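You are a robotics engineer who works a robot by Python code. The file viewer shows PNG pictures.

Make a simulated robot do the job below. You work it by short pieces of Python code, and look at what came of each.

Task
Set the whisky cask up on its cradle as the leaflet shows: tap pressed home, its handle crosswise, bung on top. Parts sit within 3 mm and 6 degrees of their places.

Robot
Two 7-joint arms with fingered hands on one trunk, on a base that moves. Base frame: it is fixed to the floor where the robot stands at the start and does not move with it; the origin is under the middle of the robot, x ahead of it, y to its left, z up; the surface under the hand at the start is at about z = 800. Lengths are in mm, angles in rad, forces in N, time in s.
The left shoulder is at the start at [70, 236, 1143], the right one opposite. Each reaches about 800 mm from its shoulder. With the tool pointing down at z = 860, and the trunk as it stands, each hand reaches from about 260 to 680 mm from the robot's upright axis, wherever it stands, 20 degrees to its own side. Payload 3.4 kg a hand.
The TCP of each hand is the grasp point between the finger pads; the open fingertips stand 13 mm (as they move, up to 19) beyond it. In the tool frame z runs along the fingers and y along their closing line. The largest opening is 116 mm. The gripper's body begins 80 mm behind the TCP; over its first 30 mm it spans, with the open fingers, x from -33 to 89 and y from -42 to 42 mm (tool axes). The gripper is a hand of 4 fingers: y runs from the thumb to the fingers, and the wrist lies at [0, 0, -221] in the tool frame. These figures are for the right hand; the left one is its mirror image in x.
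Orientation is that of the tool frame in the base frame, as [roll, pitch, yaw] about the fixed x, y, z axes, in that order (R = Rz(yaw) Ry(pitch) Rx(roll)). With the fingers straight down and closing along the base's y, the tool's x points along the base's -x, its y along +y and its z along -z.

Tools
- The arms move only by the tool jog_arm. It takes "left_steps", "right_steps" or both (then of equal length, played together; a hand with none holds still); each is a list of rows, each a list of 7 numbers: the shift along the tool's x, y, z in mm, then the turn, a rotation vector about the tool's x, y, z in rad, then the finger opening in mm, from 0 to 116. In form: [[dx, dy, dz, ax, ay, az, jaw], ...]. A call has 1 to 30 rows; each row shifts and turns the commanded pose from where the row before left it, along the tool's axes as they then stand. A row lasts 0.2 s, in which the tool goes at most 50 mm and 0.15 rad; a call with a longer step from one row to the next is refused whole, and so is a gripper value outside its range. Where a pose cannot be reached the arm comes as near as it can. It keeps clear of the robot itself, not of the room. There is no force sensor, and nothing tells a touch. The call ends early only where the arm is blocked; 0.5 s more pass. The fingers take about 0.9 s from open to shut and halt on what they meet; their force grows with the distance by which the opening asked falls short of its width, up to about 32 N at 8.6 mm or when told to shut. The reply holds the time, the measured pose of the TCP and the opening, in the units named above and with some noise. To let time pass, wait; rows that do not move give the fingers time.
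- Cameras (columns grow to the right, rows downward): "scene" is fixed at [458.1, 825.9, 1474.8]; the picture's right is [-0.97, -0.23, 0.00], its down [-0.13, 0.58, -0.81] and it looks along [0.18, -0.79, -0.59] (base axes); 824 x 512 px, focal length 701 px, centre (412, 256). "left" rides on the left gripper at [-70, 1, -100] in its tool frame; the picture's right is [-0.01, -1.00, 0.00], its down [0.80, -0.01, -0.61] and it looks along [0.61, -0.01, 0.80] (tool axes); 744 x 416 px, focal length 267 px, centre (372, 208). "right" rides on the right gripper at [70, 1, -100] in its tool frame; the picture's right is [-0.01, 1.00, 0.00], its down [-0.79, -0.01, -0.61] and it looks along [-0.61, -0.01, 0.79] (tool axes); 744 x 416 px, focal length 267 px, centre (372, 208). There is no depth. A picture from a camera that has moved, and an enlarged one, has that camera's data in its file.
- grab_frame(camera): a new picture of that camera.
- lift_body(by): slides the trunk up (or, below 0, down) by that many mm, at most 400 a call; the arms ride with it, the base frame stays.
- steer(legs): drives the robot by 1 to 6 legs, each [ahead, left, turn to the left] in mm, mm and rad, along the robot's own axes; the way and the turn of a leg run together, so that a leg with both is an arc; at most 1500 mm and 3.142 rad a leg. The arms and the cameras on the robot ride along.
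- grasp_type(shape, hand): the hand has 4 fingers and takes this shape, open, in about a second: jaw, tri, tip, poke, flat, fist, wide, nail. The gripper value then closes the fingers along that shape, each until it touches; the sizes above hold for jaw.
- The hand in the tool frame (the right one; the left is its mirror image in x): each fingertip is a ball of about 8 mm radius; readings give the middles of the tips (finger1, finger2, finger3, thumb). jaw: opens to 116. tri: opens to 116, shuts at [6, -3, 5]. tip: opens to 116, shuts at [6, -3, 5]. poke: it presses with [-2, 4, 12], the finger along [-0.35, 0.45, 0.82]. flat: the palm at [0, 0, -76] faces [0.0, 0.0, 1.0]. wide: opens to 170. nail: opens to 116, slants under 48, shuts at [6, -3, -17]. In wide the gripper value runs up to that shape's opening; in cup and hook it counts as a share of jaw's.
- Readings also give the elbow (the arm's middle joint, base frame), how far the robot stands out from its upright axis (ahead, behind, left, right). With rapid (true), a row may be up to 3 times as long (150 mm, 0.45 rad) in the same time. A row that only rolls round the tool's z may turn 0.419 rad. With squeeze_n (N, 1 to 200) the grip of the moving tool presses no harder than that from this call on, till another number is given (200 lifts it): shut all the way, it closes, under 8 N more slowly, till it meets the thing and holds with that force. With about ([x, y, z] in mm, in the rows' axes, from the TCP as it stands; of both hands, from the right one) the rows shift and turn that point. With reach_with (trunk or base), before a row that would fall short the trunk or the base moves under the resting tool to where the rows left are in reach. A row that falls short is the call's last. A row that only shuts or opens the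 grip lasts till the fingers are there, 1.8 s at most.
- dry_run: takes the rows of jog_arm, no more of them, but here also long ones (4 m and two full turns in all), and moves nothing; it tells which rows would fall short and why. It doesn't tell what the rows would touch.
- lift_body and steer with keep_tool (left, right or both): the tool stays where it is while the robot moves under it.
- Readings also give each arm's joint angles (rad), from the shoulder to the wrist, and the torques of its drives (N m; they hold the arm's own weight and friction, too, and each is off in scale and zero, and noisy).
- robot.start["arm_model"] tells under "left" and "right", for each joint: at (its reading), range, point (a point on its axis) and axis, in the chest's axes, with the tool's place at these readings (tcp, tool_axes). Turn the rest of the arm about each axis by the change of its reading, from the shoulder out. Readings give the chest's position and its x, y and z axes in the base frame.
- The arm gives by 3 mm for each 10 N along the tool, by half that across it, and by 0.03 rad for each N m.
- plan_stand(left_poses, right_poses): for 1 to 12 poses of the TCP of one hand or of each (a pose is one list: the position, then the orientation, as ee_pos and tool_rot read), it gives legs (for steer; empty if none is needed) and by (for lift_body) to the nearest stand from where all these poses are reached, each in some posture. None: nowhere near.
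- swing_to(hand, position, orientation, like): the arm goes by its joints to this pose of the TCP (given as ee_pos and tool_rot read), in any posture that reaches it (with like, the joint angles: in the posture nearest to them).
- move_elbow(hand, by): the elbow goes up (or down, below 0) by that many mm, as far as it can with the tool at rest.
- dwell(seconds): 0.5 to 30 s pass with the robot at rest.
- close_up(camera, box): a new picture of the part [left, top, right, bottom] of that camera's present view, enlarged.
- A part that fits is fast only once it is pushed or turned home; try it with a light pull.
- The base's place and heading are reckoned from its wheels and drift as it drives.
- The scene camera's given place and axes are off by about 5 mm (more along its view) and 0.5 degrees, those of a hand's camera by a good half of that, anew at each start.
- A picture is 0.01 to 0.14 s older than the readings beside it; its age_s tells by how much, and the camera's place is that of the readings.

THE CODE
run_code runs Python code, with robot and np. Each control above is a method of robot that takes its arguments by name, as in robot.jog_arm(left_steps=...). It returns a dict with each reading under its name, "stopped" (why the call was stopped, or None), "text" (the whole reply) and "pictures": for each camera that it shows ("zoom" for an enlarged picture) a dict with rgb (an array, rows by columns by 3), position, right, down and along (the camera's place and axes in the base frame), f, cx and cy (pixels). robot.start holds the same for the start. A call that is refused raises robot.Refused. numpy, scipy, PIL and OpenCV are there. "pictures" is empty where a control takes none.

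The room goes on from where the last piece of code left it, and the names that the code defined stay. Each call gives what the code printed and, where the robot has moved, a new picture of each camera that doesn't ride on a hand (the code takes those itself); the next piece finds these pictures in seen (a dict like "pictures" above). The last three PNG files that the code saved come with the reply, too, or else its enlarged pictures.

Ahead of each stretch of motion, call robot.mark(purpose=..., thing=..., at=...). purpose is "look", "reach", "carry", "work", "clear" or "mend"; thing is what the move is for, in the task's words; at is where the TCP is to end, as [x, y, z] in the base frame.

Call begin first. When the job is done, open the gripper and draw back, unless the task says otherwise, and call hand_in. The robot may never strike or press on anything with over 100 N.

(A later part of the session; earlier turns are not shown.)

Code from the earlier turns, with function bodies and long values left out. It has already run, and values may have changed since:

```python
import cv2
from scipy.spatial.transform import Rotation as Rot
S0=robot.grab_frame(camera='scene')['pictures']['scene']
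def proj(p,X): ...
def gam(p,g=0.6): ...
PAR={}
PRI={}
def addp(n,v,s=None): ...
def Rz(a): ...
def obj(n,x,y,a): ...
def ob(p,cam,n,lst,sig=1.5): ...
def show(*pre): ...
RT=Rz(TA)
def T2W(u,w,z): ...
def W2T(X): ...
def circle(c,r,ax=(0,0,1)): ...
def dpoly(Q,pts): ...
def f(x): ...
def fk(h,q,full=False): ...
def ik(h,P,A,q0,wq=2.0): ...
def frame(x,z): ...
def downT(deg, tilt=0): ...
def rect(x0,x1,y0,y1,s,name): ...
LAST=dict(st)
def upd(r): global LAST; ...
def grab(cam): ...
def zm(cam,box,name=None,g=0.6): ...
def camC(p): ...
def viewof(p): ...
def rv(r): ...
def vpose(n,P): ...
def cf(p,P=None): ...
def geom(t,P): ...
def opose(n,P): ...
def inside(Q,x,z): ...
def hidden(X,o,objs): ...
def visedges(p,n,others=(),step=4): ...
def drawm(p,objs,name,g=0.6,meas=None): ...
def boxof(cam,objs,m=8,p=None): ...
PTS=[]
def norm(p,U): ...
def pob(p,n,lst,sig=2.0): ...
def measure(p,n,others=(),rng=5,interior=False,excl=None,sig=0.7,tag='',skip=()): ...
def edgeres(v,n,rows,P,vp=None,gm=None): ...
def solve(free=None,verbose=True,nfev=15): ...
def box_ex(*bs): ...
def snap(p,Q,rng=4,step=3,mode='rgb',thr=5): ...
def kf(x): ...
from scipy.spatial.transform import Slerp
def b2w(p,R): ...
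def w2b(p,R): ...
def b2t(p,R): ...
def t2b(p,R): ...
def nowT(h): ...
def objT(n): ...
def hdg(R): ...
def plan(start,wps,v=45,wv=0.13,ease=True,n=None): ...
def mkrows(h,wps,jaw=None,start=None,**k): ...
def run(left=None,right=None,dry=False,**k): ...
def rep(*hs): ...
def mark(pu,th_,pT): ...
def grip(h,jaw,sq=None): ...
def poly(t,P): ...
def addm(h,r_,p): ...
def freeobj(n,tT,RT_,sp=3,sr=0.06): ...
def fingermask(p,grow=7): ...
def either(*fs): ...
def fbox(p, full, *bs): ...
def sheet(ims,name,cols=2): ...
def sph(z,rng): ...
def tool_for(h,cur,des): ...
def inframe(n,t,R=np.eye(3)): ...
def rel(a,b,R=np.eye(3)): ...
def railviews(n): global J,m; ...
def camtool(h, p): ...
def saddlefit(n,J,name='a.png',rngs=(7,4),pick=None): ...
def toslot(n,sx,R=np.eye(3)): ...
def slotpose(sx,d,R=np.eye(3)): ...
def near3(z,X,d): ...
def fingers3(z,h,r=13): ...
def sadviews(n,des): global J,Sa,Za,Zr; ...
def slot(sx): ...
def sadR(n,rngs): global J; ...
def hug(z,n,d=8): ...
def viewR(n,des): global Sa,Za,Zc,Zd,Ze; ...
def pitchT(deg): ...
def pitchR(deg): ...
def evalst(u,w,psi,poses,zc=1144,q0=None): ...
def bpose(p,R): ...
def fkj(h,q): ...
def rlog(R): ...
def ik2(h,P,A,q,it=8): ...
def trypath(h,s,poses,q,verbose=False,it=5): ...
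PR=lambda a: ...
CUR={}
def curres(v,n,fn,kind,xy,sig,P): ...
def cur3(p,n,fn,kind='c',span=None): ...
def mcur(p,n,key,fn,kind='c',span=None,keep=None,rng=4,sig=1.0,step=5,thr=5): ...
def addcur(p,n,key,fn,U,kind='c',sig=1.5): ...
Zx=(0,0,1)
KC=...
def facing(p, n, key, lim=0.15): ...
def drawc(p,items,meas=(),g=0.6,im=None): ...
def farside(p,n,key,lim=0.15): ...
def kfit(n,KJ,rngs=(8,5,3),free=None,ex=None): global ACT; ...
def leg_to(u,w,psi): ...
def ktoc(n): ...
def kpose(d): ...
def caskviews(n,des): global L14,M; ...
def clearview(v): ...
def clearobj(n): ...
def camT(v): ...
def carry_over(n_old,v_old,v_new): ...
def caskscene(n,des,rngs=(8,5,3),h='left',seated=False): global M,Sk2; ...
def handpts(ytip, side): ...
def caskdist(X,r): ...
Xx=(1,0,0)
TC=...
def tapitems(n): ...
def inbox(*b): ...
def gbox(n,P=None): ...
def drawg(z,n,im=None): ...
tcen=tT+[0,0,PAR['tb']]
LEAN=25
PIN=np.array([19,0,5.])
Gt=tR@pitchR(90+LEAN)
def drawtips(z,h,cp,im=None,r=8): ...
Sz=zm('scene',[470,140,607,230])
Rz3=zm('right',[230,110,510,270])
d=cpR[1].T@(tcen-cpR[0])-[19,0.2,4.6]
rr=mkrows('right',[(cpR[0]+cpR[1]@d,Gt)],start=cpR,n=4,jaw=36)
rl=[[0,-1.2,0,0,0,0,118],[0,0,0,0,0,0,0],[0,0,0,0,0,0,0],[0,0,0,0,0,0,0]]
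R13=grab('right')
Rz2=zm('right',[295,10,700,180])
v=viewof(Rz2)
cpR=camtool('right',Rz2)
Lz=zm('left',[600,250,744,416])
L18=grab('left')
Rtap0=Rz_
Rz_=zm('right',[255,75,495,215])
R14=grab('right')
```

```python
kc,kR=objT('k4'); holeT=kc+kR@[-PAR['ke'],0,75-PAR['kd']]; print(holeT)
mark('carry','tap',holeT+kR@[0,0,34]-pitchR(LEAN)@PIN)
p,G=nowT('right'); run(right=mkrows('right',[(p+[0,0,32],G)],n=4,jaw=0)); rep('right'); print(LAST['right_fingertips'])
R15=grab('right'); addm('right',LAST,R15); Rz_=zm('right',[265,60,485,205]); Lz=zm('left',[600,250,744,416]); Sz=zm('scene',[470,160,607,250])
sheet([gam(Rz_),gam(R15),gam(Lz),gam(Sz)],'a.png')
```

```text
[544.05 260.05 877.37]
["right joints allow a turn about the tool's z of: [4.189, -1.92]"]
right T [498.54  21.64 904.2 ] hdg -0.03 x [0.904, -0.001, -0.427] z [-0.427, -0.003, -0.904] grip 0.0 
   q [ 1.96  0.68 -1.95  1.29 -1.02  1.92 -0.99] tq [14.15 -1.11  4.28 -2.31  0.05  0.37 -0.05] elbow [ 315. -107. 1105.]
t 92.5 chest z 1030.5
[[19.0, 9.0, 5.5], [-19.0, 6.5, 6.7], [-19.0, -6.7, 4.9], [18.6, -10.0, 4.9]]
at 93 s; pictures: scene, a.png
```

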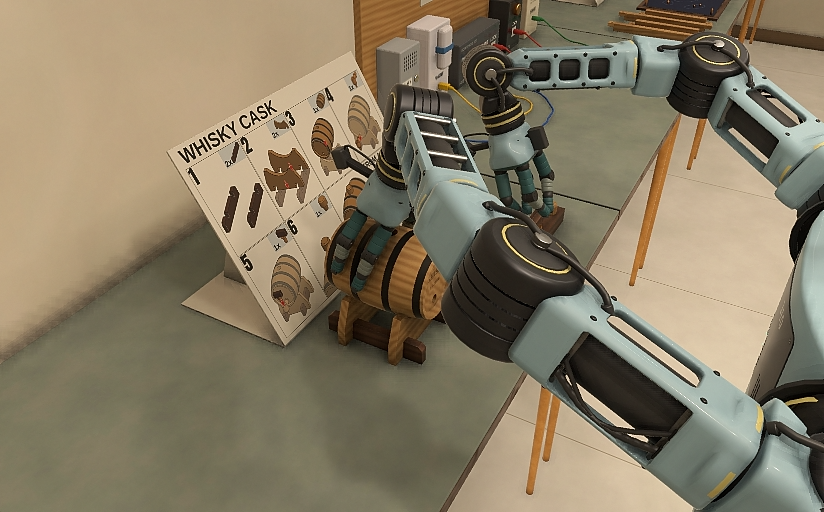

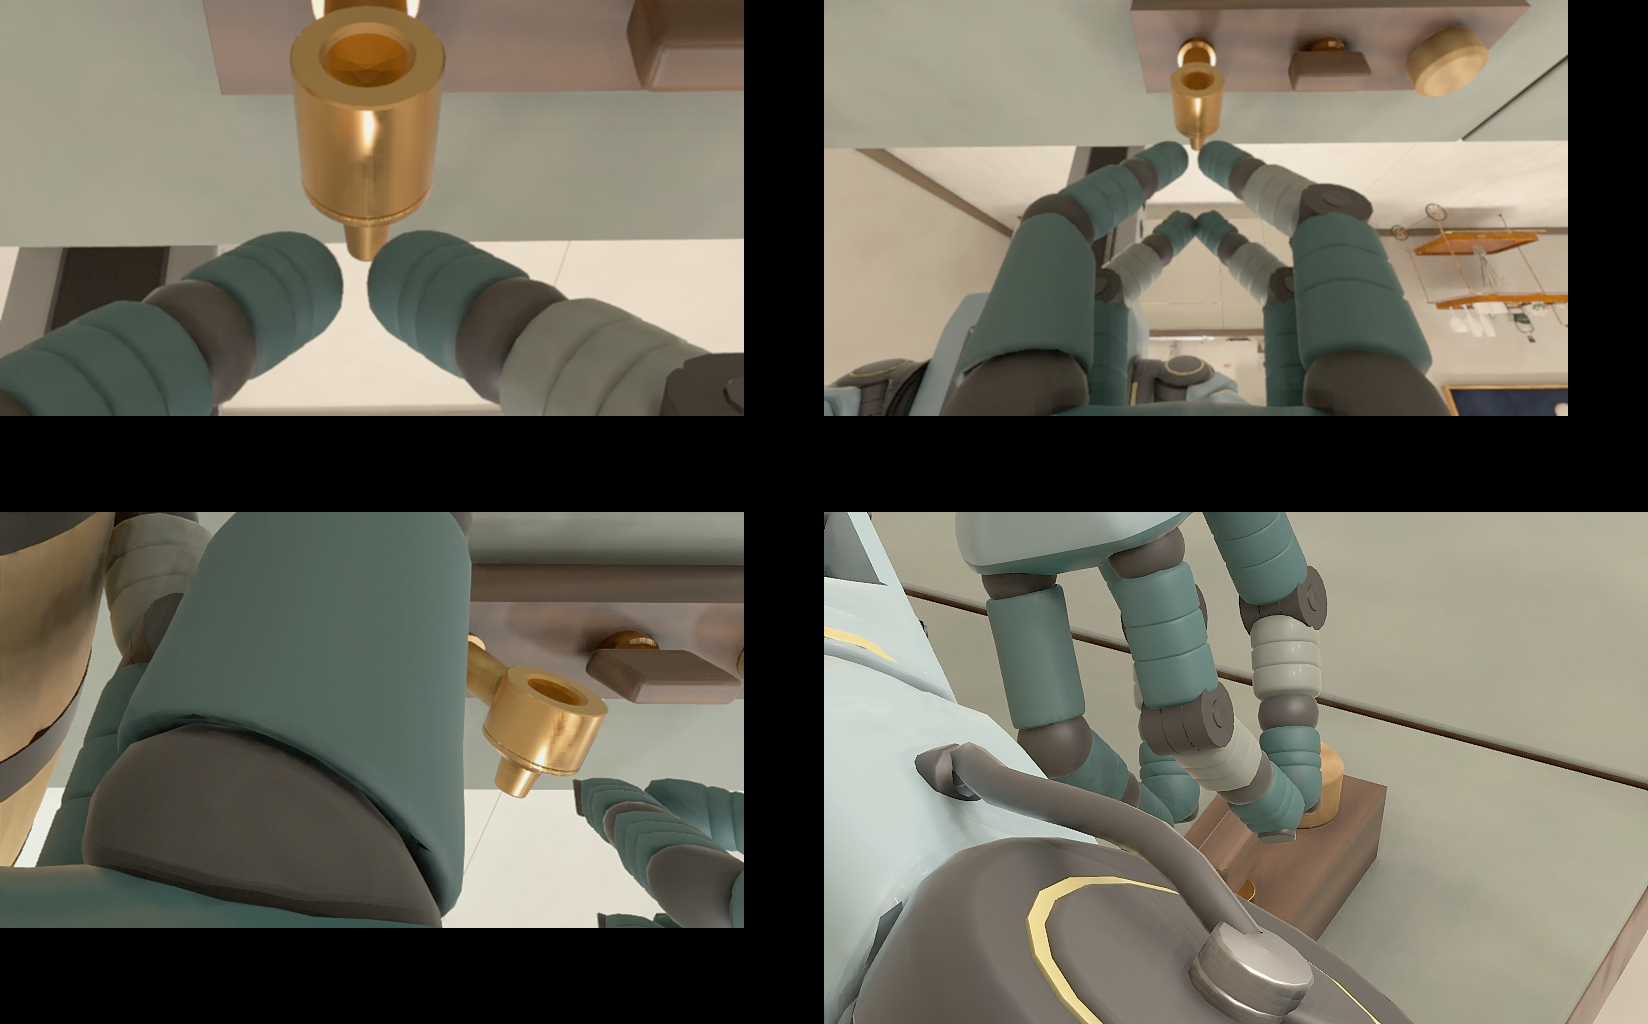

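```python
obj('t1',PAR['t0_x'],PAR['t0_y'],PAR['t0_a']); freeobj('t1',*objT('t0'),sp=1.0,sr=0.05)
for k in ('t1_x','t1_y','t1_a'): PAR.pop(k)
addp('tso',7.2,1); TC['sock']=lambda P:((P['tt'],0,P['tb']),Xx,P['tso'])
for k in [k for k in CUR if k[2]=='sock']: CUR.pop(k)
mcur(Rtap0,'t0','sock',TC['sock'],rng=5,step=8,thr=3); ACT=['t0']; solve(free=('tso',),verbose=False); ACT=None; show('tso')
Rz_=zm('right',[280,30,470,160]); Rz2=zm('right',[295,0,720,125]); v=viewof(Rz2)
for i in range(3): PRI[f'{v}_t{i}']=(0,1.5)
def tapfit(z,n,rng,ex=None,keys=('top','sock','body')):
    KW=dict(top=dict(step=6),sock=dict(step=8,thr=3),body=dict(kind='y',span=(-9,9),step=3),neck=dict(kind='y',span=(7,17),step=3),fl=dict(step=6))
    return [mcur(z,n,k,TC[k],rng=rng,keep=None if ex is None else (lambda U:~ex(U)),**KW[k]) for k in keys]
for rng in (12,6,3):
    measure(Rz2,'ho',rng=rng,excl=fbox(Rz2,R15,(340,55,405,160),(460,60,555,110),(575,20,670,110))); m=tapfit(Rz_,'t1',rng)
    ACT=['t1']; solve(free=(v+'_','t1_'),verbose=False); ACT=None
show(v+'_'); print(rel('t0','t1')); cpR=camtool('right',Rz2); print(cpR[0],nowT('right')[0])
sheet([drawc(Rz_,tapitems('t1'),m),drawm(Rz2,['ho'],None)],'a.png')
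```

```text
tso=7.08±0.07
v49_t0=0.05±0.28, v49_r0=0.00±0.08, v49_t1=-1.27±0.26, v49_r1=-0.00±0.08, v49_t2=1.61±0.30, v49_r2=-0.02±0.07
(array([ 0.37, -0.01, -0.43]), array([ 0.03,  0.51, -0.24]))
[495.38  21.67 905.06] [498.54  21.64 904.2 ]
at 93 s; pictures: a.png
```

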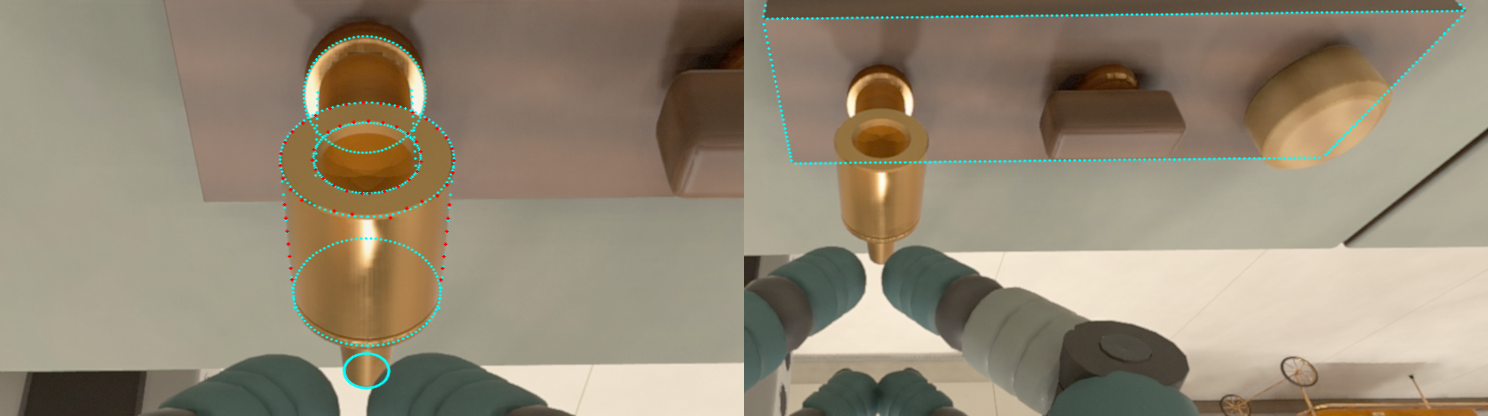

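```python
LEAN=14; PIN=np.array([19,0.2,3.8]); tT,tR=objT('t0'); Gt=tR@pitchR(90+LEAN); neck=tT+[0,0,14.5]; gt=neck-Gt@PIN
mark('mend','tap',gt)
wps=[(gt+[0,0,44],Gt),(gt,Gt)]
rows=mkrows('right',wps[:1],start=cpR,n=3,jaw=34,ease=False)+mkrows('right',wps[1:],start=wps[0],n=4,jaw=34); r=run(right=rows,dry=True)
if 'every row' in r['text']:
    run(right=rows); rep('right'); print(LAST['right_fingertips'])
    R13=grab('right'); addm('right',LAST,R13); Rz_=zm('right',[245,100,505,255]); Rz2=zm('right',[285,10,744,200]); v=viewof(Rz2)
    sheet([drawc(Rz_,tapitems('t0')),drawm(Rz2,['ho'],None)],'a.png')
```

```text
7 rows: every row is in reach
right fingertips at the last pose, as now bent (base frame): [[502.0, -122.0, 841.0], [466.0, -110.0, 850.0], [470.0, -98.0, 851.0], [505.0, -104.0, 842.0]]
["right joints allow a turn about the tool's z of: [4.014, -2.094]"]
right T [494.83  19.28 852.1 ] hdg 0.48 x [0.97, 0.008, -0.242] z [-0.242, 0.007, -0.97] grip 34.0 
   q [ 1.96  0.84 -1.99  1.57 -1.16  1.64 -0.92] tq [12.97 -2.74  4.39 -2.21  0.1   0.   -0.06] elbow [ 289. -143. 1095.]
t 94.6 chest z 1030.8
[[18.9, 24.5, 5.1], [-19.1, 25.2, 4.7], [-19.3, -25.2, 4.6], [18.5, -25.1, 4.8]]
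at 95 s; pictures: scene, a.png
```

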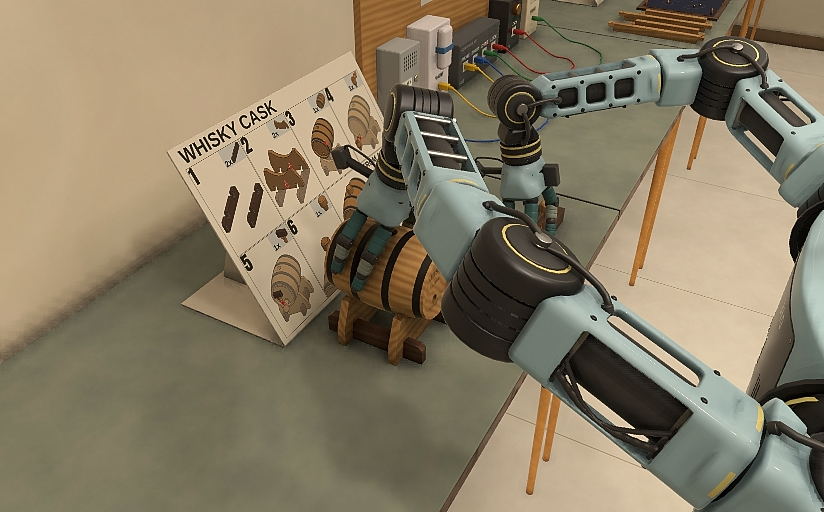

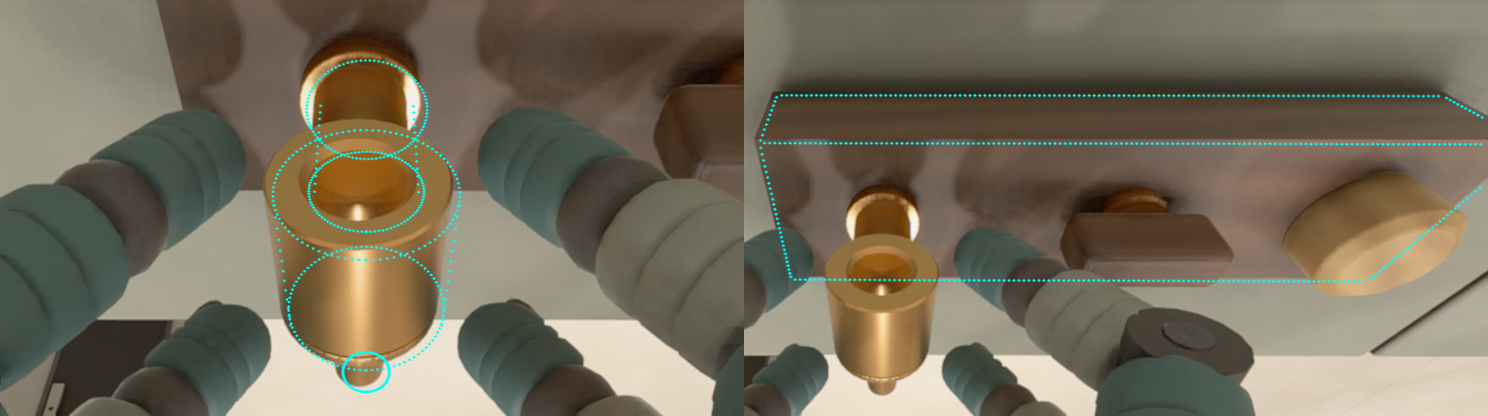

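```python
def seedview(z,n,pairs,sig=2):
    # pairs: (local point, u, v)
    n0=len(PTS)
    for X,u,v_ in pairs: PTS.append((viewof(z),n,(lambda P,X=X:np.array(X,float)),norm(z,[u,v_])[0],sig/z['f']))
    return n0
for i in range(3): PRI[f'{v}_t{i}']=(0,2)
n0=seedview(Rz_,'t0',[((PAR['tt'],0,34),358,185),((0,0,3.7),360,99)]); pob(Rz2,'ho',[('top',1,-1,755-744,138),('bot',1,-1,773-744,91)],2)
ROB=False; ACT=[]; solve(free=(v+'_',),verbose=False); ROB=True; del PTS[n0:]
for rng in (6,3):
    measure(Rz2,'ho',rng=rng,excl=either(fingermask(Rz2),box_ex((0,220,744,416)))); m=tapfit(Rz_,'t0',rng)
    ACT=['t0']; solve(free=(v+'_',),verbose=False); ACT=None
show(v+'_'); cpR=camtool('right',Rz2); print(cpR[0],nowT('right')[0],'neck in tool',cpR[1].T@(neck-cpR[0]))
im=drawtips(Rz_,'right',cpR,im=drawc(Rz_,tapitems('t0'),m)); u=proj(cf(Rz_),RT@neck)[0]; cv2.circle(im,(int(u[0]),int(u[1])),4,(0,0,255),-1)
Sz=zm('scene',[470,170,607,260]); sheet([im,drawtips(Sz,'right',cpR)],'a.png')
```

```text
v50_t0=0.97±0.10, v50_r0=0.05±0.08, v50_t1=1.26±0.12, v50_r1=0.06±0.05, v50_t2=1.06±0.16, v50_r2=-0.12±0.04
[492.36  19.8  851.35] [494.83  19.28 852.1 ] neck in tool [19.96  0.01  4.13]
at 95 s; pictures: a.png
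```

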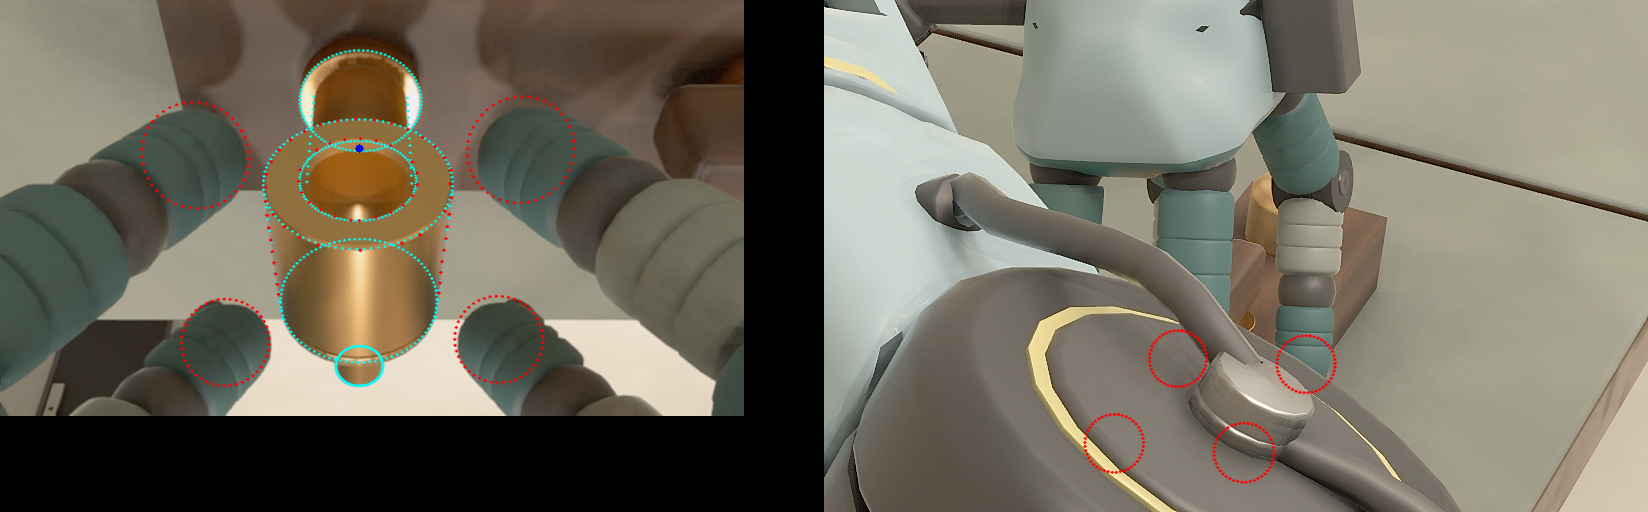

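```python
run(right=[[1.3,0,0.2,0,0,0,28],[0,0,0,0,0,0,0]],squeeze_n=200); rep('right'); print(LAST['right_fingertips'])
Ra=zm('right',[245,100,505,255]); Rtap1=Ra; sheet([gam(Rz_),gam(Ra)],'a.png')
```

```text
["right joints allow a turn about the tool's z of: [4.014, -2.094]"]
right T [496.38  19.7  850.1 ] hdg 0.48 x [0.97, 0.008, -0.242] z [-0.242, 0.007, -0.97] grip 9.8 
   q [ 1.96  0.83 -1.99  1.57 -1.16  1.64 -0.92] tq [12.9  -2.25  4.62 -2.33  0.03  0.11 -0.05] elbow [ 289. -146. 1097.]
t 96.3 chest z 1030.8
[[19.4, 14.9, 4.3], [-19.2, 6.7, 5.2], [-18.2, -6.7, 5.6], [17.5, -14.7, 4.0]]
at 96 s; pictures: scene, a.png
```

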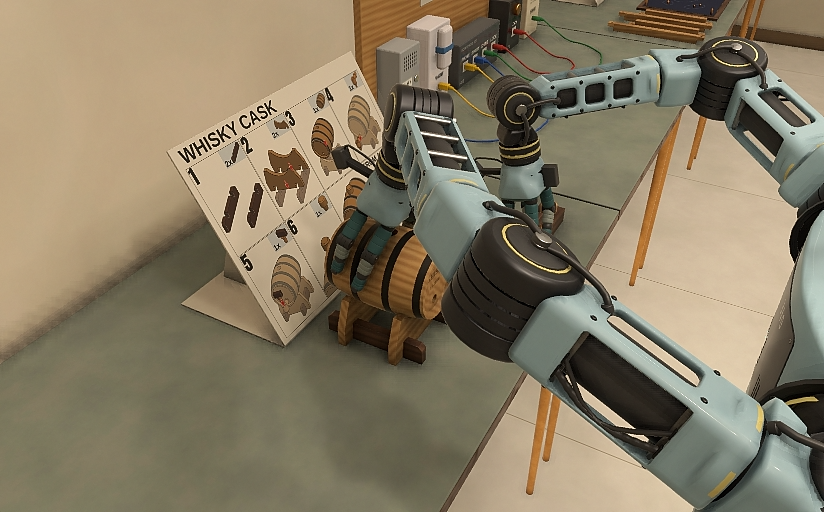

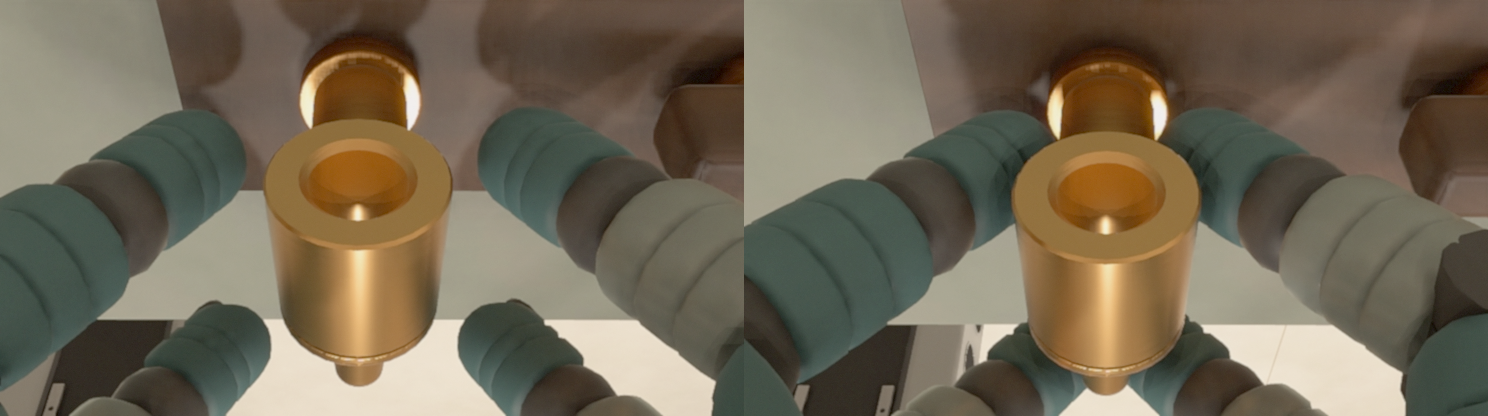

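```python
r=run(right=[[0,0,0,0,0,0,0]],squeeze_n=30); print(r['t'],LAST['right_grip_width'],LAST['right_fingertips'])
Ra2=zm('right',[245,100,505,255]); sheet([gam(Ra),gam(Ra2)],'a.png')
```

```text
["right joints allow a turn about the tool's z of: [4.014, -2.094]"]
97.2 9.8 [[19.4, 13.2, 4.3], [-18.5, 5.3, 3.4], [-18.3, -5.3, 2.6], [18.1, -11.6, 2.6]]
at 97 s; pictures: scene, a.png
```

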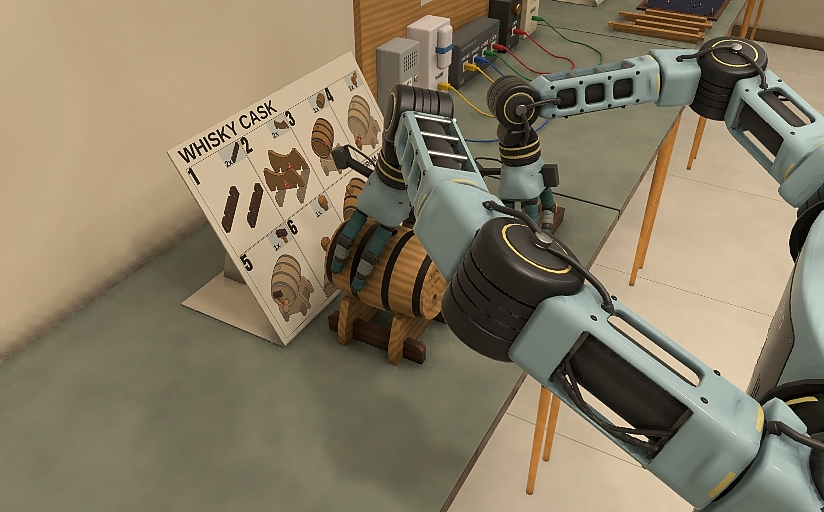

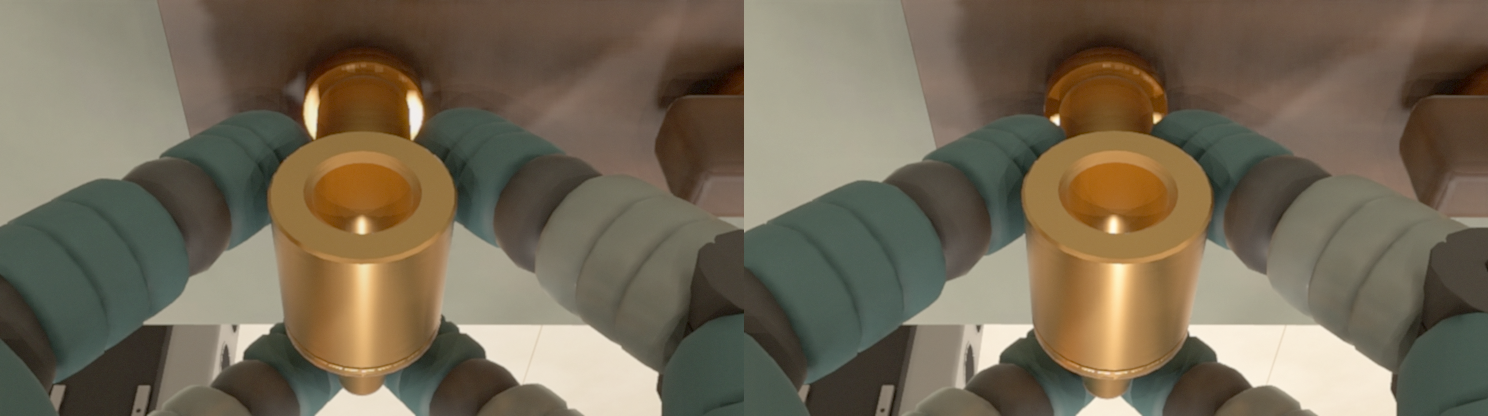

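```python
mark('carry','tap',holeT+kR@[0,0,14.5]-pitchR(LEAN)@PIN)
p,G=nowT('right'); run(right=mkrows('right',[(p+[0,0,10],G)],n=3,jaw=0,ease=False)); rep('right'); print(LAST['right_fingertips'])
Ra3=zm('right',[245,90,505,245]); Lz=zm('left',[600,250,744,416]); sheet([gam(Ra3),gam(Lz)],'a.png')
```

```text
["right joints allow a turn about the tool's z of: [4.014, -2.094]"]
right T [496.37  18.97 860.8 ] hdg 0.48 x [0.97, 0.008, -0.244] z [-0.244, 0.007, -0.97] grip 9.4 
   q [ 1.97  0.83 -1.98  1.56 -1.15  1.66 -0.92] tq [13.04 -3.12  4.77 -2.77 -0.01  0.12  0.03] elbow [ 290. -144. 1098.]
t 98.4 chest z 1030.8
[[19.4, 13.2, 4.3], [-18.5, 5.3, 3.4], [-18.3, -5.3, 2.6], [18.1, -11.6, 2.6]]
at 98 s; pictures: scene, a.png
```

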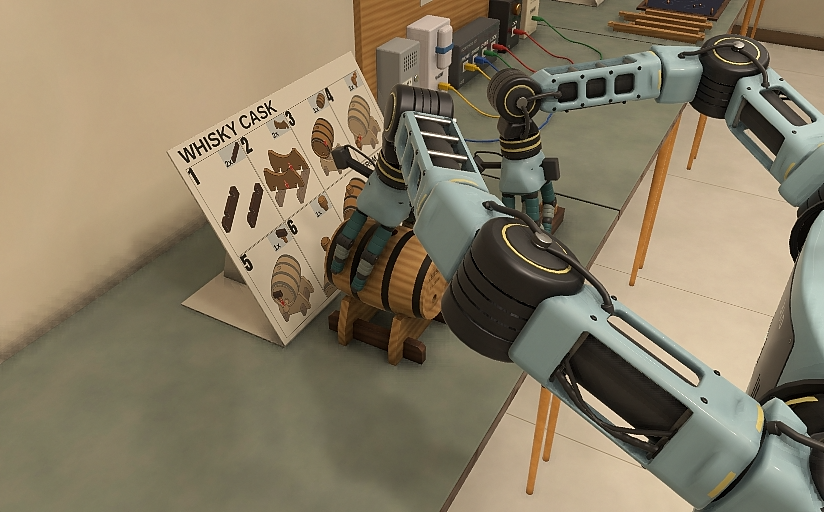

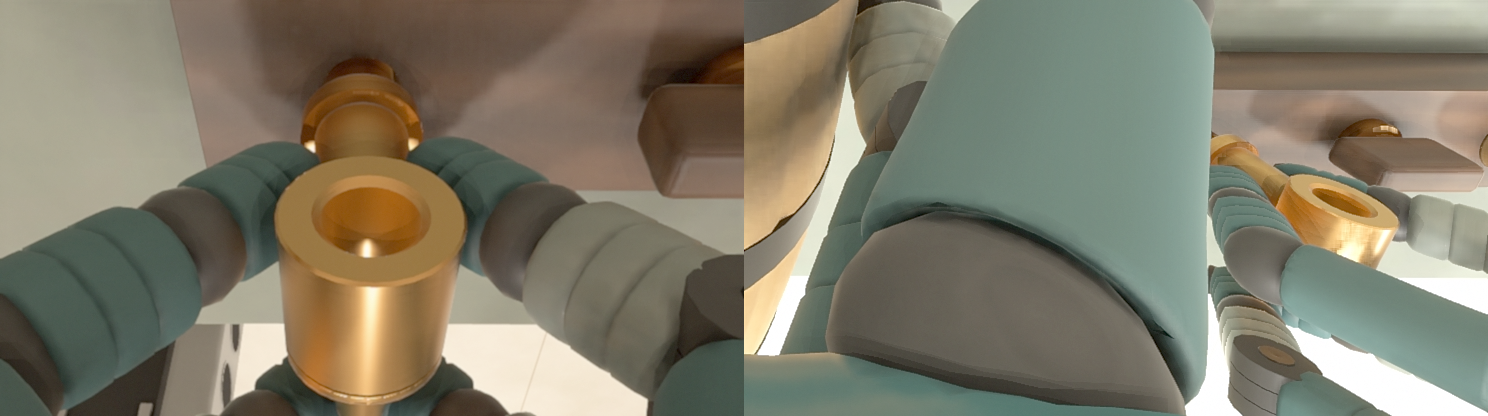

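```python
p,G=nowT('right'); GH=pitchR(90+LEAN)
def tap_tool(org,R): Gx=R@GH; return org+R@[0,0,14.5]-Gx@PIN,Gx
pre=tap_tool(holeT+kR@[0,0,33],kR); pre=(pre[0]+[1,0,0],pre[1]); sl=Slerp([0,1],Rot.from_matrix([G,pre[1]]))
wps=[(p+[0,0,22],G),([484,100,905],sl(0.35).as_matrix()),([476,200,885],sl(0.8).as_matrix()),(pre[0]+[-8,-8,2],pre[1]),pre]
rows=mkrows('right',wps,jaw=0,v=35,wv=0.12); r=run(right=rows+[list(pre[1].T@[40,0,0])+[0,0,0,0]],dry=True); print(pre[0])
_,P_,R_=plan(nowT('right'),wps,v=35,wv=0.12); print([(P1+R1@(PIN+GH.T@[0,0,-14.5-24])).round().tolist() for P1,R1 in zip(P_,R_)])
```

```text
17 rows: every row is in reach
right fingertips at the last pose, as now bent (base frame): [[588.0, 100.0, 875.0], [581.0, 110.0, 839.0], [583.0, 119.0, 839.0], [593.0, 124.0, 875.0]]
[489.38 259.95 859.48]
[[514.0, 19.0, 814.0], [514.0, 19.0, 834.0], [518.0, 25.0, 846.0], [520.0, 40.0, 856.0], [521.0, 61.0, 863.0], [522.0, 83.0, 870.0], [524.0, 102.0, 875.0], [525.0, 119.0, 879.0], [526.0, 134.0, 882.0], [526.0, 150.0, 884.0], [526.0, 166.0, 885.0], [526.0, 182.0, 887.0], [526.0, 200.0, 887.0], [526.0, 218.0, 886.0], [527.0, 236.0, 881.0], [528.0, 252.0, 879.0], [536.0, 260.0, 877.0]]
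at 98 s; pictures: scene
```

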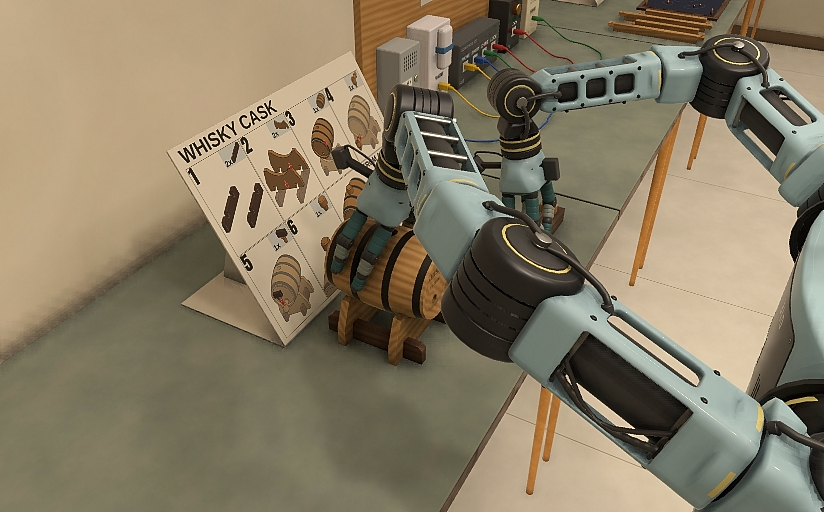

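```python
pre=(pre[0]+[-3,0,0],pre[1])
wps=[(p+[0,0,22],G),([480,100,905],sl(0.35).as_matrix()),([468,200,885],sl(0.8).as_matrix()),(pre[0]+[-11,-8,2],pre[1]),pre]
rows=mkrows('right',wps,jaw=0,v=35,wv=0.12); run(right=rows); rep(); print(LAST['right_fingertips'])
R16=grab('right'); addm('right',LAST,R16); cpR=camtool('right',R16)
freeobj('t2',cpR[0]+cpR[1]@(PIN+GH.T@[0,0,-14.5]),cpR[1]@GH.T,sp=5,sr=0.1)
Ra=zm('right',[245,60,505,255]); Rk=zm('right',[230,0,520,175]); Sz=zm('scene',[385,250,522,345])
KI=[('k4',KC[k]) for k in ('ro','ri','hole')]
sheet([drawc(Ra,tapitems('t2')+KI),drawc(Rk,KI),drawc(R16,KI),drawc(Sz,tapitems('t2')+KI)],'a.png')
```

```text
["right joints allow a turn about the tool's z of: [2.269, -1.222]"]
left T [640.43 260.21 921.  ] hdg -179.44 x [-0.951, -0.009, -0.31] z [0.31, -0.001, -0.951] grip 101.1 
   q [ 1.91 -0.01 -1.81  0.93 -1.41  1.4  -0.64] tq [11.5   2.39  4.27 -1.57 -0.09  0.45  0.03] elbow [ 359.  482. 1116.]
right T [487.13 260.71 858.9 ] hdg 0.37 x [0.232, 0.001, 0.973] z [0.973, 0.007, -0.232] grip 9.1 
   q [ 2.   -0.   -2.26  2.25 -2.65  1.76  0.91] tq [10.63  1.95  2.96 -2.04 -0.82  0.8   0.01] elbow [ 353.   61. 1124.]
t 102.2 chest z 1031.3
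[[18.5, 12.1, 3.6], [-18.5, 5.3, 3.4], [-18.7, -3.4, 3.1], [18.1, -11.6, 2.6]]
at 102 s; pictures: scene, a.png
```

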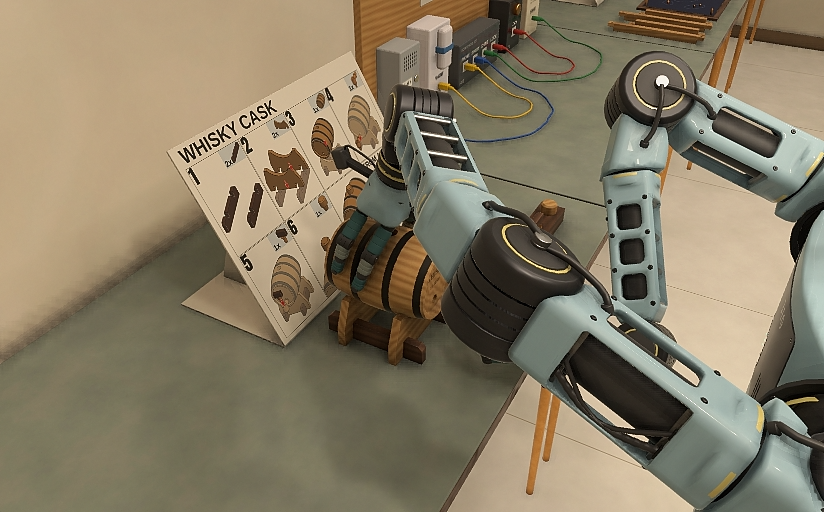

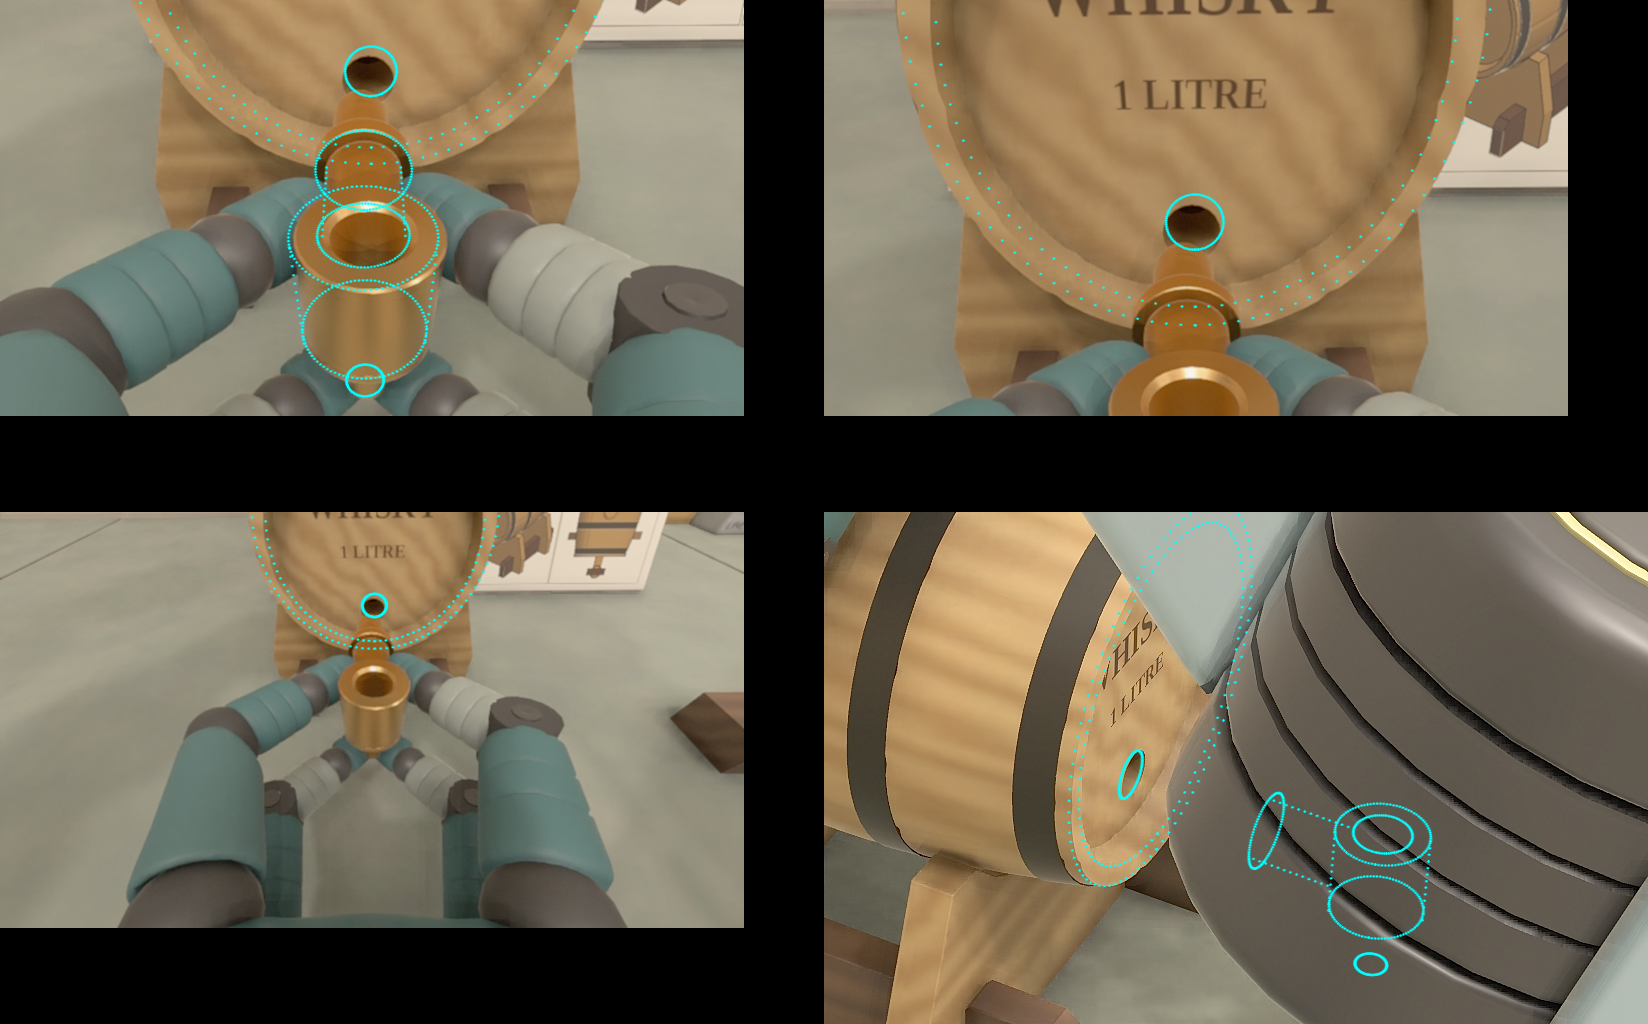

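```python
Rs=zm('right',[312,75,436,160]); Rb=zm('right',[305,145,445,255]); v=viewof(Rs)
for i in range(3): PRI[f'{v}_t{i}']=(0,3)
sheet([drawc(Rs,[('t2',TC['fl']),('t2',TC['fl0'])]),gam(Rs,0.8),drawc(Rb,tapitems('t2')),gam(Rb,0.8)],'a.png')
```

```text
at 102 s; pictures: a.png
```

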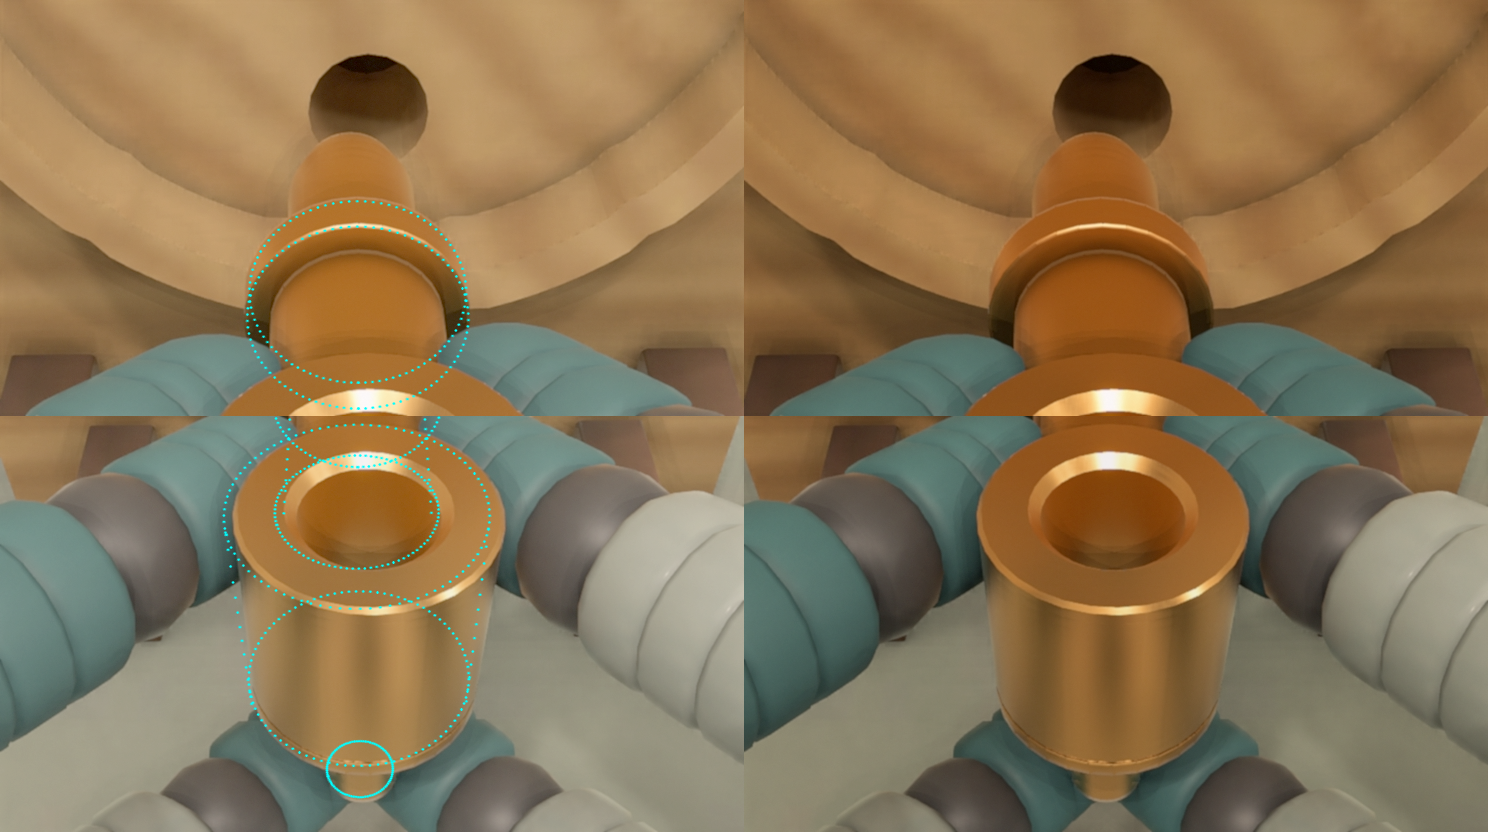

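```python
for k,v_ in dict(tfr0=10,tnz=3.5,tsi=5.7,tsd=1.4,ttr=11.2,tcr=11.5).items(): addp(k,v_,1)
PAR['tc']=11.5
TC.update(fl0=lambda P:((0,0,0),Zx,P['tfr0']),nb=lambda P:((0,0,P['tnz']),Zx,P['tnr']),si=lambda P:((P['tt']-P['tsd'],0,P['tb']),Xx,P['tsi']),top=lambda P:((P['tt'],0,P['tb']),Xx,P['ttr']),cone=lambda P:((-P['tc'],0,P['tb']),Xx,P['tcr']))
def sector(z,n,k,d,lim):  # keep points of circle k whose radial direction has a component >lim along local direction d
    t,R=opose(n,PAR); c,ax,r=TC[k](PAR); c=t+R@np.array(c,float); X=circle(c,r,R@np.array(ax,float)); ok=((X-c)/r)@(R@np.array(d,float))>lim; U=proj(cf(z),X)
    return lambda V: ok[np.argmin(np.linalg.norm(V[:,None]-U[None],axis=2),1)]
def tapfit2(zs,zb,n,rng):
    o=[mcur(zs,n,'fl0',TC['fl0'],rng=rng,step=4,keep=sector(zs,n,'fl0',(1,0,0),0.3),thr=2),mcur(zs,n,'nb',TC['nb'],rng=rng,step=4,keep=sector(zs,n,'nb',(1,0,0),0.3),thr=2)]
    b=[mcur(zb,n,'top',TC['top'],rng=rng,step=5,keep=sector(zb,n,'top',(0,0,-1),0.2),thr=2),mcur(zb,n,'sock',TC['sock'],rng=rng,step=6,thr=2),mcur(zb,n,'si',TC['si'],rng=rng,step=6,thr=2,keep=sector(zb,n,'si',(0,0,-1),0.0)),
       mcur(zb,n,'body',TC['body'],kind='y',span=(-9,9),rng=rng,step=3,thr=2),mcur(zb,n,'cone',TC['cone'],rng=rng,step=5,keep=sector(zb,n,'cone',(0,0,1),0.4),thr=2)]
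    return o,b
SEAT=[Rtap0,Rz_]
for k in [k for k in CUR if k[1]=='t0' and k[2] in('top','fl')]: CUR.pop(k)
for rng in (4,3):
    ms=[tapfit2(z,z,'t0',rng) for z in SEAT]; ACT=['t0']; solve(free=('tfr0','tnz','tsi','tsd','ttr','tcr','tso','tc'),verbose=False); ACT=None
show('tfr0','tnz','tsi','tsd','ttr','tcr','tso','tc')
# held view
Rk=zm('right',[230,0,520,175]); Sk2=zm('scene',[312,205,468,335]); freeobj('k5',*objT('k4'),sp=1.0,sr=0.01); PRI['k5_t2']=(0,3)
lm=either(fingers3(Sk2,'left',20),fbox(Sk2,S0,(408,0,824,262),(425,0,824,285),(441,0,824,512)))
KJ=[(Sk2,k,'near',lm) for k in ('h1','h2','h3','h4','g2','g1')]+[(Sk2,'hole',None),(Rk,'hole',None,box_ex((330,232,410,416))),(Rk,'ri',None,box_ex((290,270,450,416))),(Rk,'ro',None,box_ex((290,270,450,416)))]
for rng in (8,5,3):
    measure(Rk,'s4',others=['r7','r8'],rng=rng,excl=lambda U:~box_ex((100,262,175,400),(560,262,640,400))(U))
    M=kfit('k5',KJ,rngs=(rng,),free=('k5_',v+'_'))
print(ktoc('k5')); show(v+'_'); cpR=camtool('right',R16); freeobj('t2',cpR[0]+cpR[1]@(PIN+GH.T@[0,0,-14.5]),cpR[1]@GH.T,sp=5,sr=0.1)
n0=seedview(Rb,'t2',[((PAR['tt'],0,34),369,517-416)]); seedview(Rs,'t2',[((10,0,0),357,197)]); ROB=False; ACT=[]; solve(free=('t2_',),verbose=False); ROB=True; del PTS[n0:]
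for rng in (8,5,3):
    o,b=tapfit2(Rs,Rb,'t2',rng); ACT=['t2']; solve(free=('t2_',),verbose=False); ACT=None
def t2k(n,k):
    t,R=rel(k,n); return t-[-PAR['ke'],0,75-PAR['kd']],R
print('tap to hole (up, left, out)',t2k('t2','k5')); show('t2_')
sheet([drawc(Rs,[('t2',TC['nb']),('t2',TC['fl0']),('k5',KC['hole'])],o),drawc(Rb,[('t2',TC[k]) for k in ('top','sock','cone')],b),drawc(Rk,[('k5',KC[k]) for k in ('ro','ri')],M[id(Rk)],im=drawm(Rk,['s4'],None)),drawc(Rz_,[('t0',TC[k]) for k in ('nb','fl0','top','cone')],ms[1][0]+ms[1][1])],'a.png')
```

```text
tc=11.90±0.36, tso=7.19±0.04, tfr0=9.78±0.04, tnz=4.02±0.09, tsi=6.50±0.15, tsd=2.46±0.41, ttr=11.47±0.04, tcr=11.46±0.16
(array([  0.62,  -0.13, 103.41]), array([-0.09, -0.18, -0.06]))
v51_t0=1.38±0.28, v51_r0=-0.01±0.08, v51_t1=-1.84±0.23, v51_r1=0.04±0.07, v51_t2=-0.22±0.19, v51_r2=-0.01±0.08
tap to hole (up, left, out) (array([ 1.76,  1.45, 34.7 ]), array([ 1.36,  0.02, -1.22]))
t2_t0=1.27±0.06, t2_r0=1.66±0.09, t2_t1=0.14±0.04, t2_r1=0.41±0.10, t2_t2=1.70±0.08, t2_r2=-1.21±0.20
at 102 s; pictures: a.png
```

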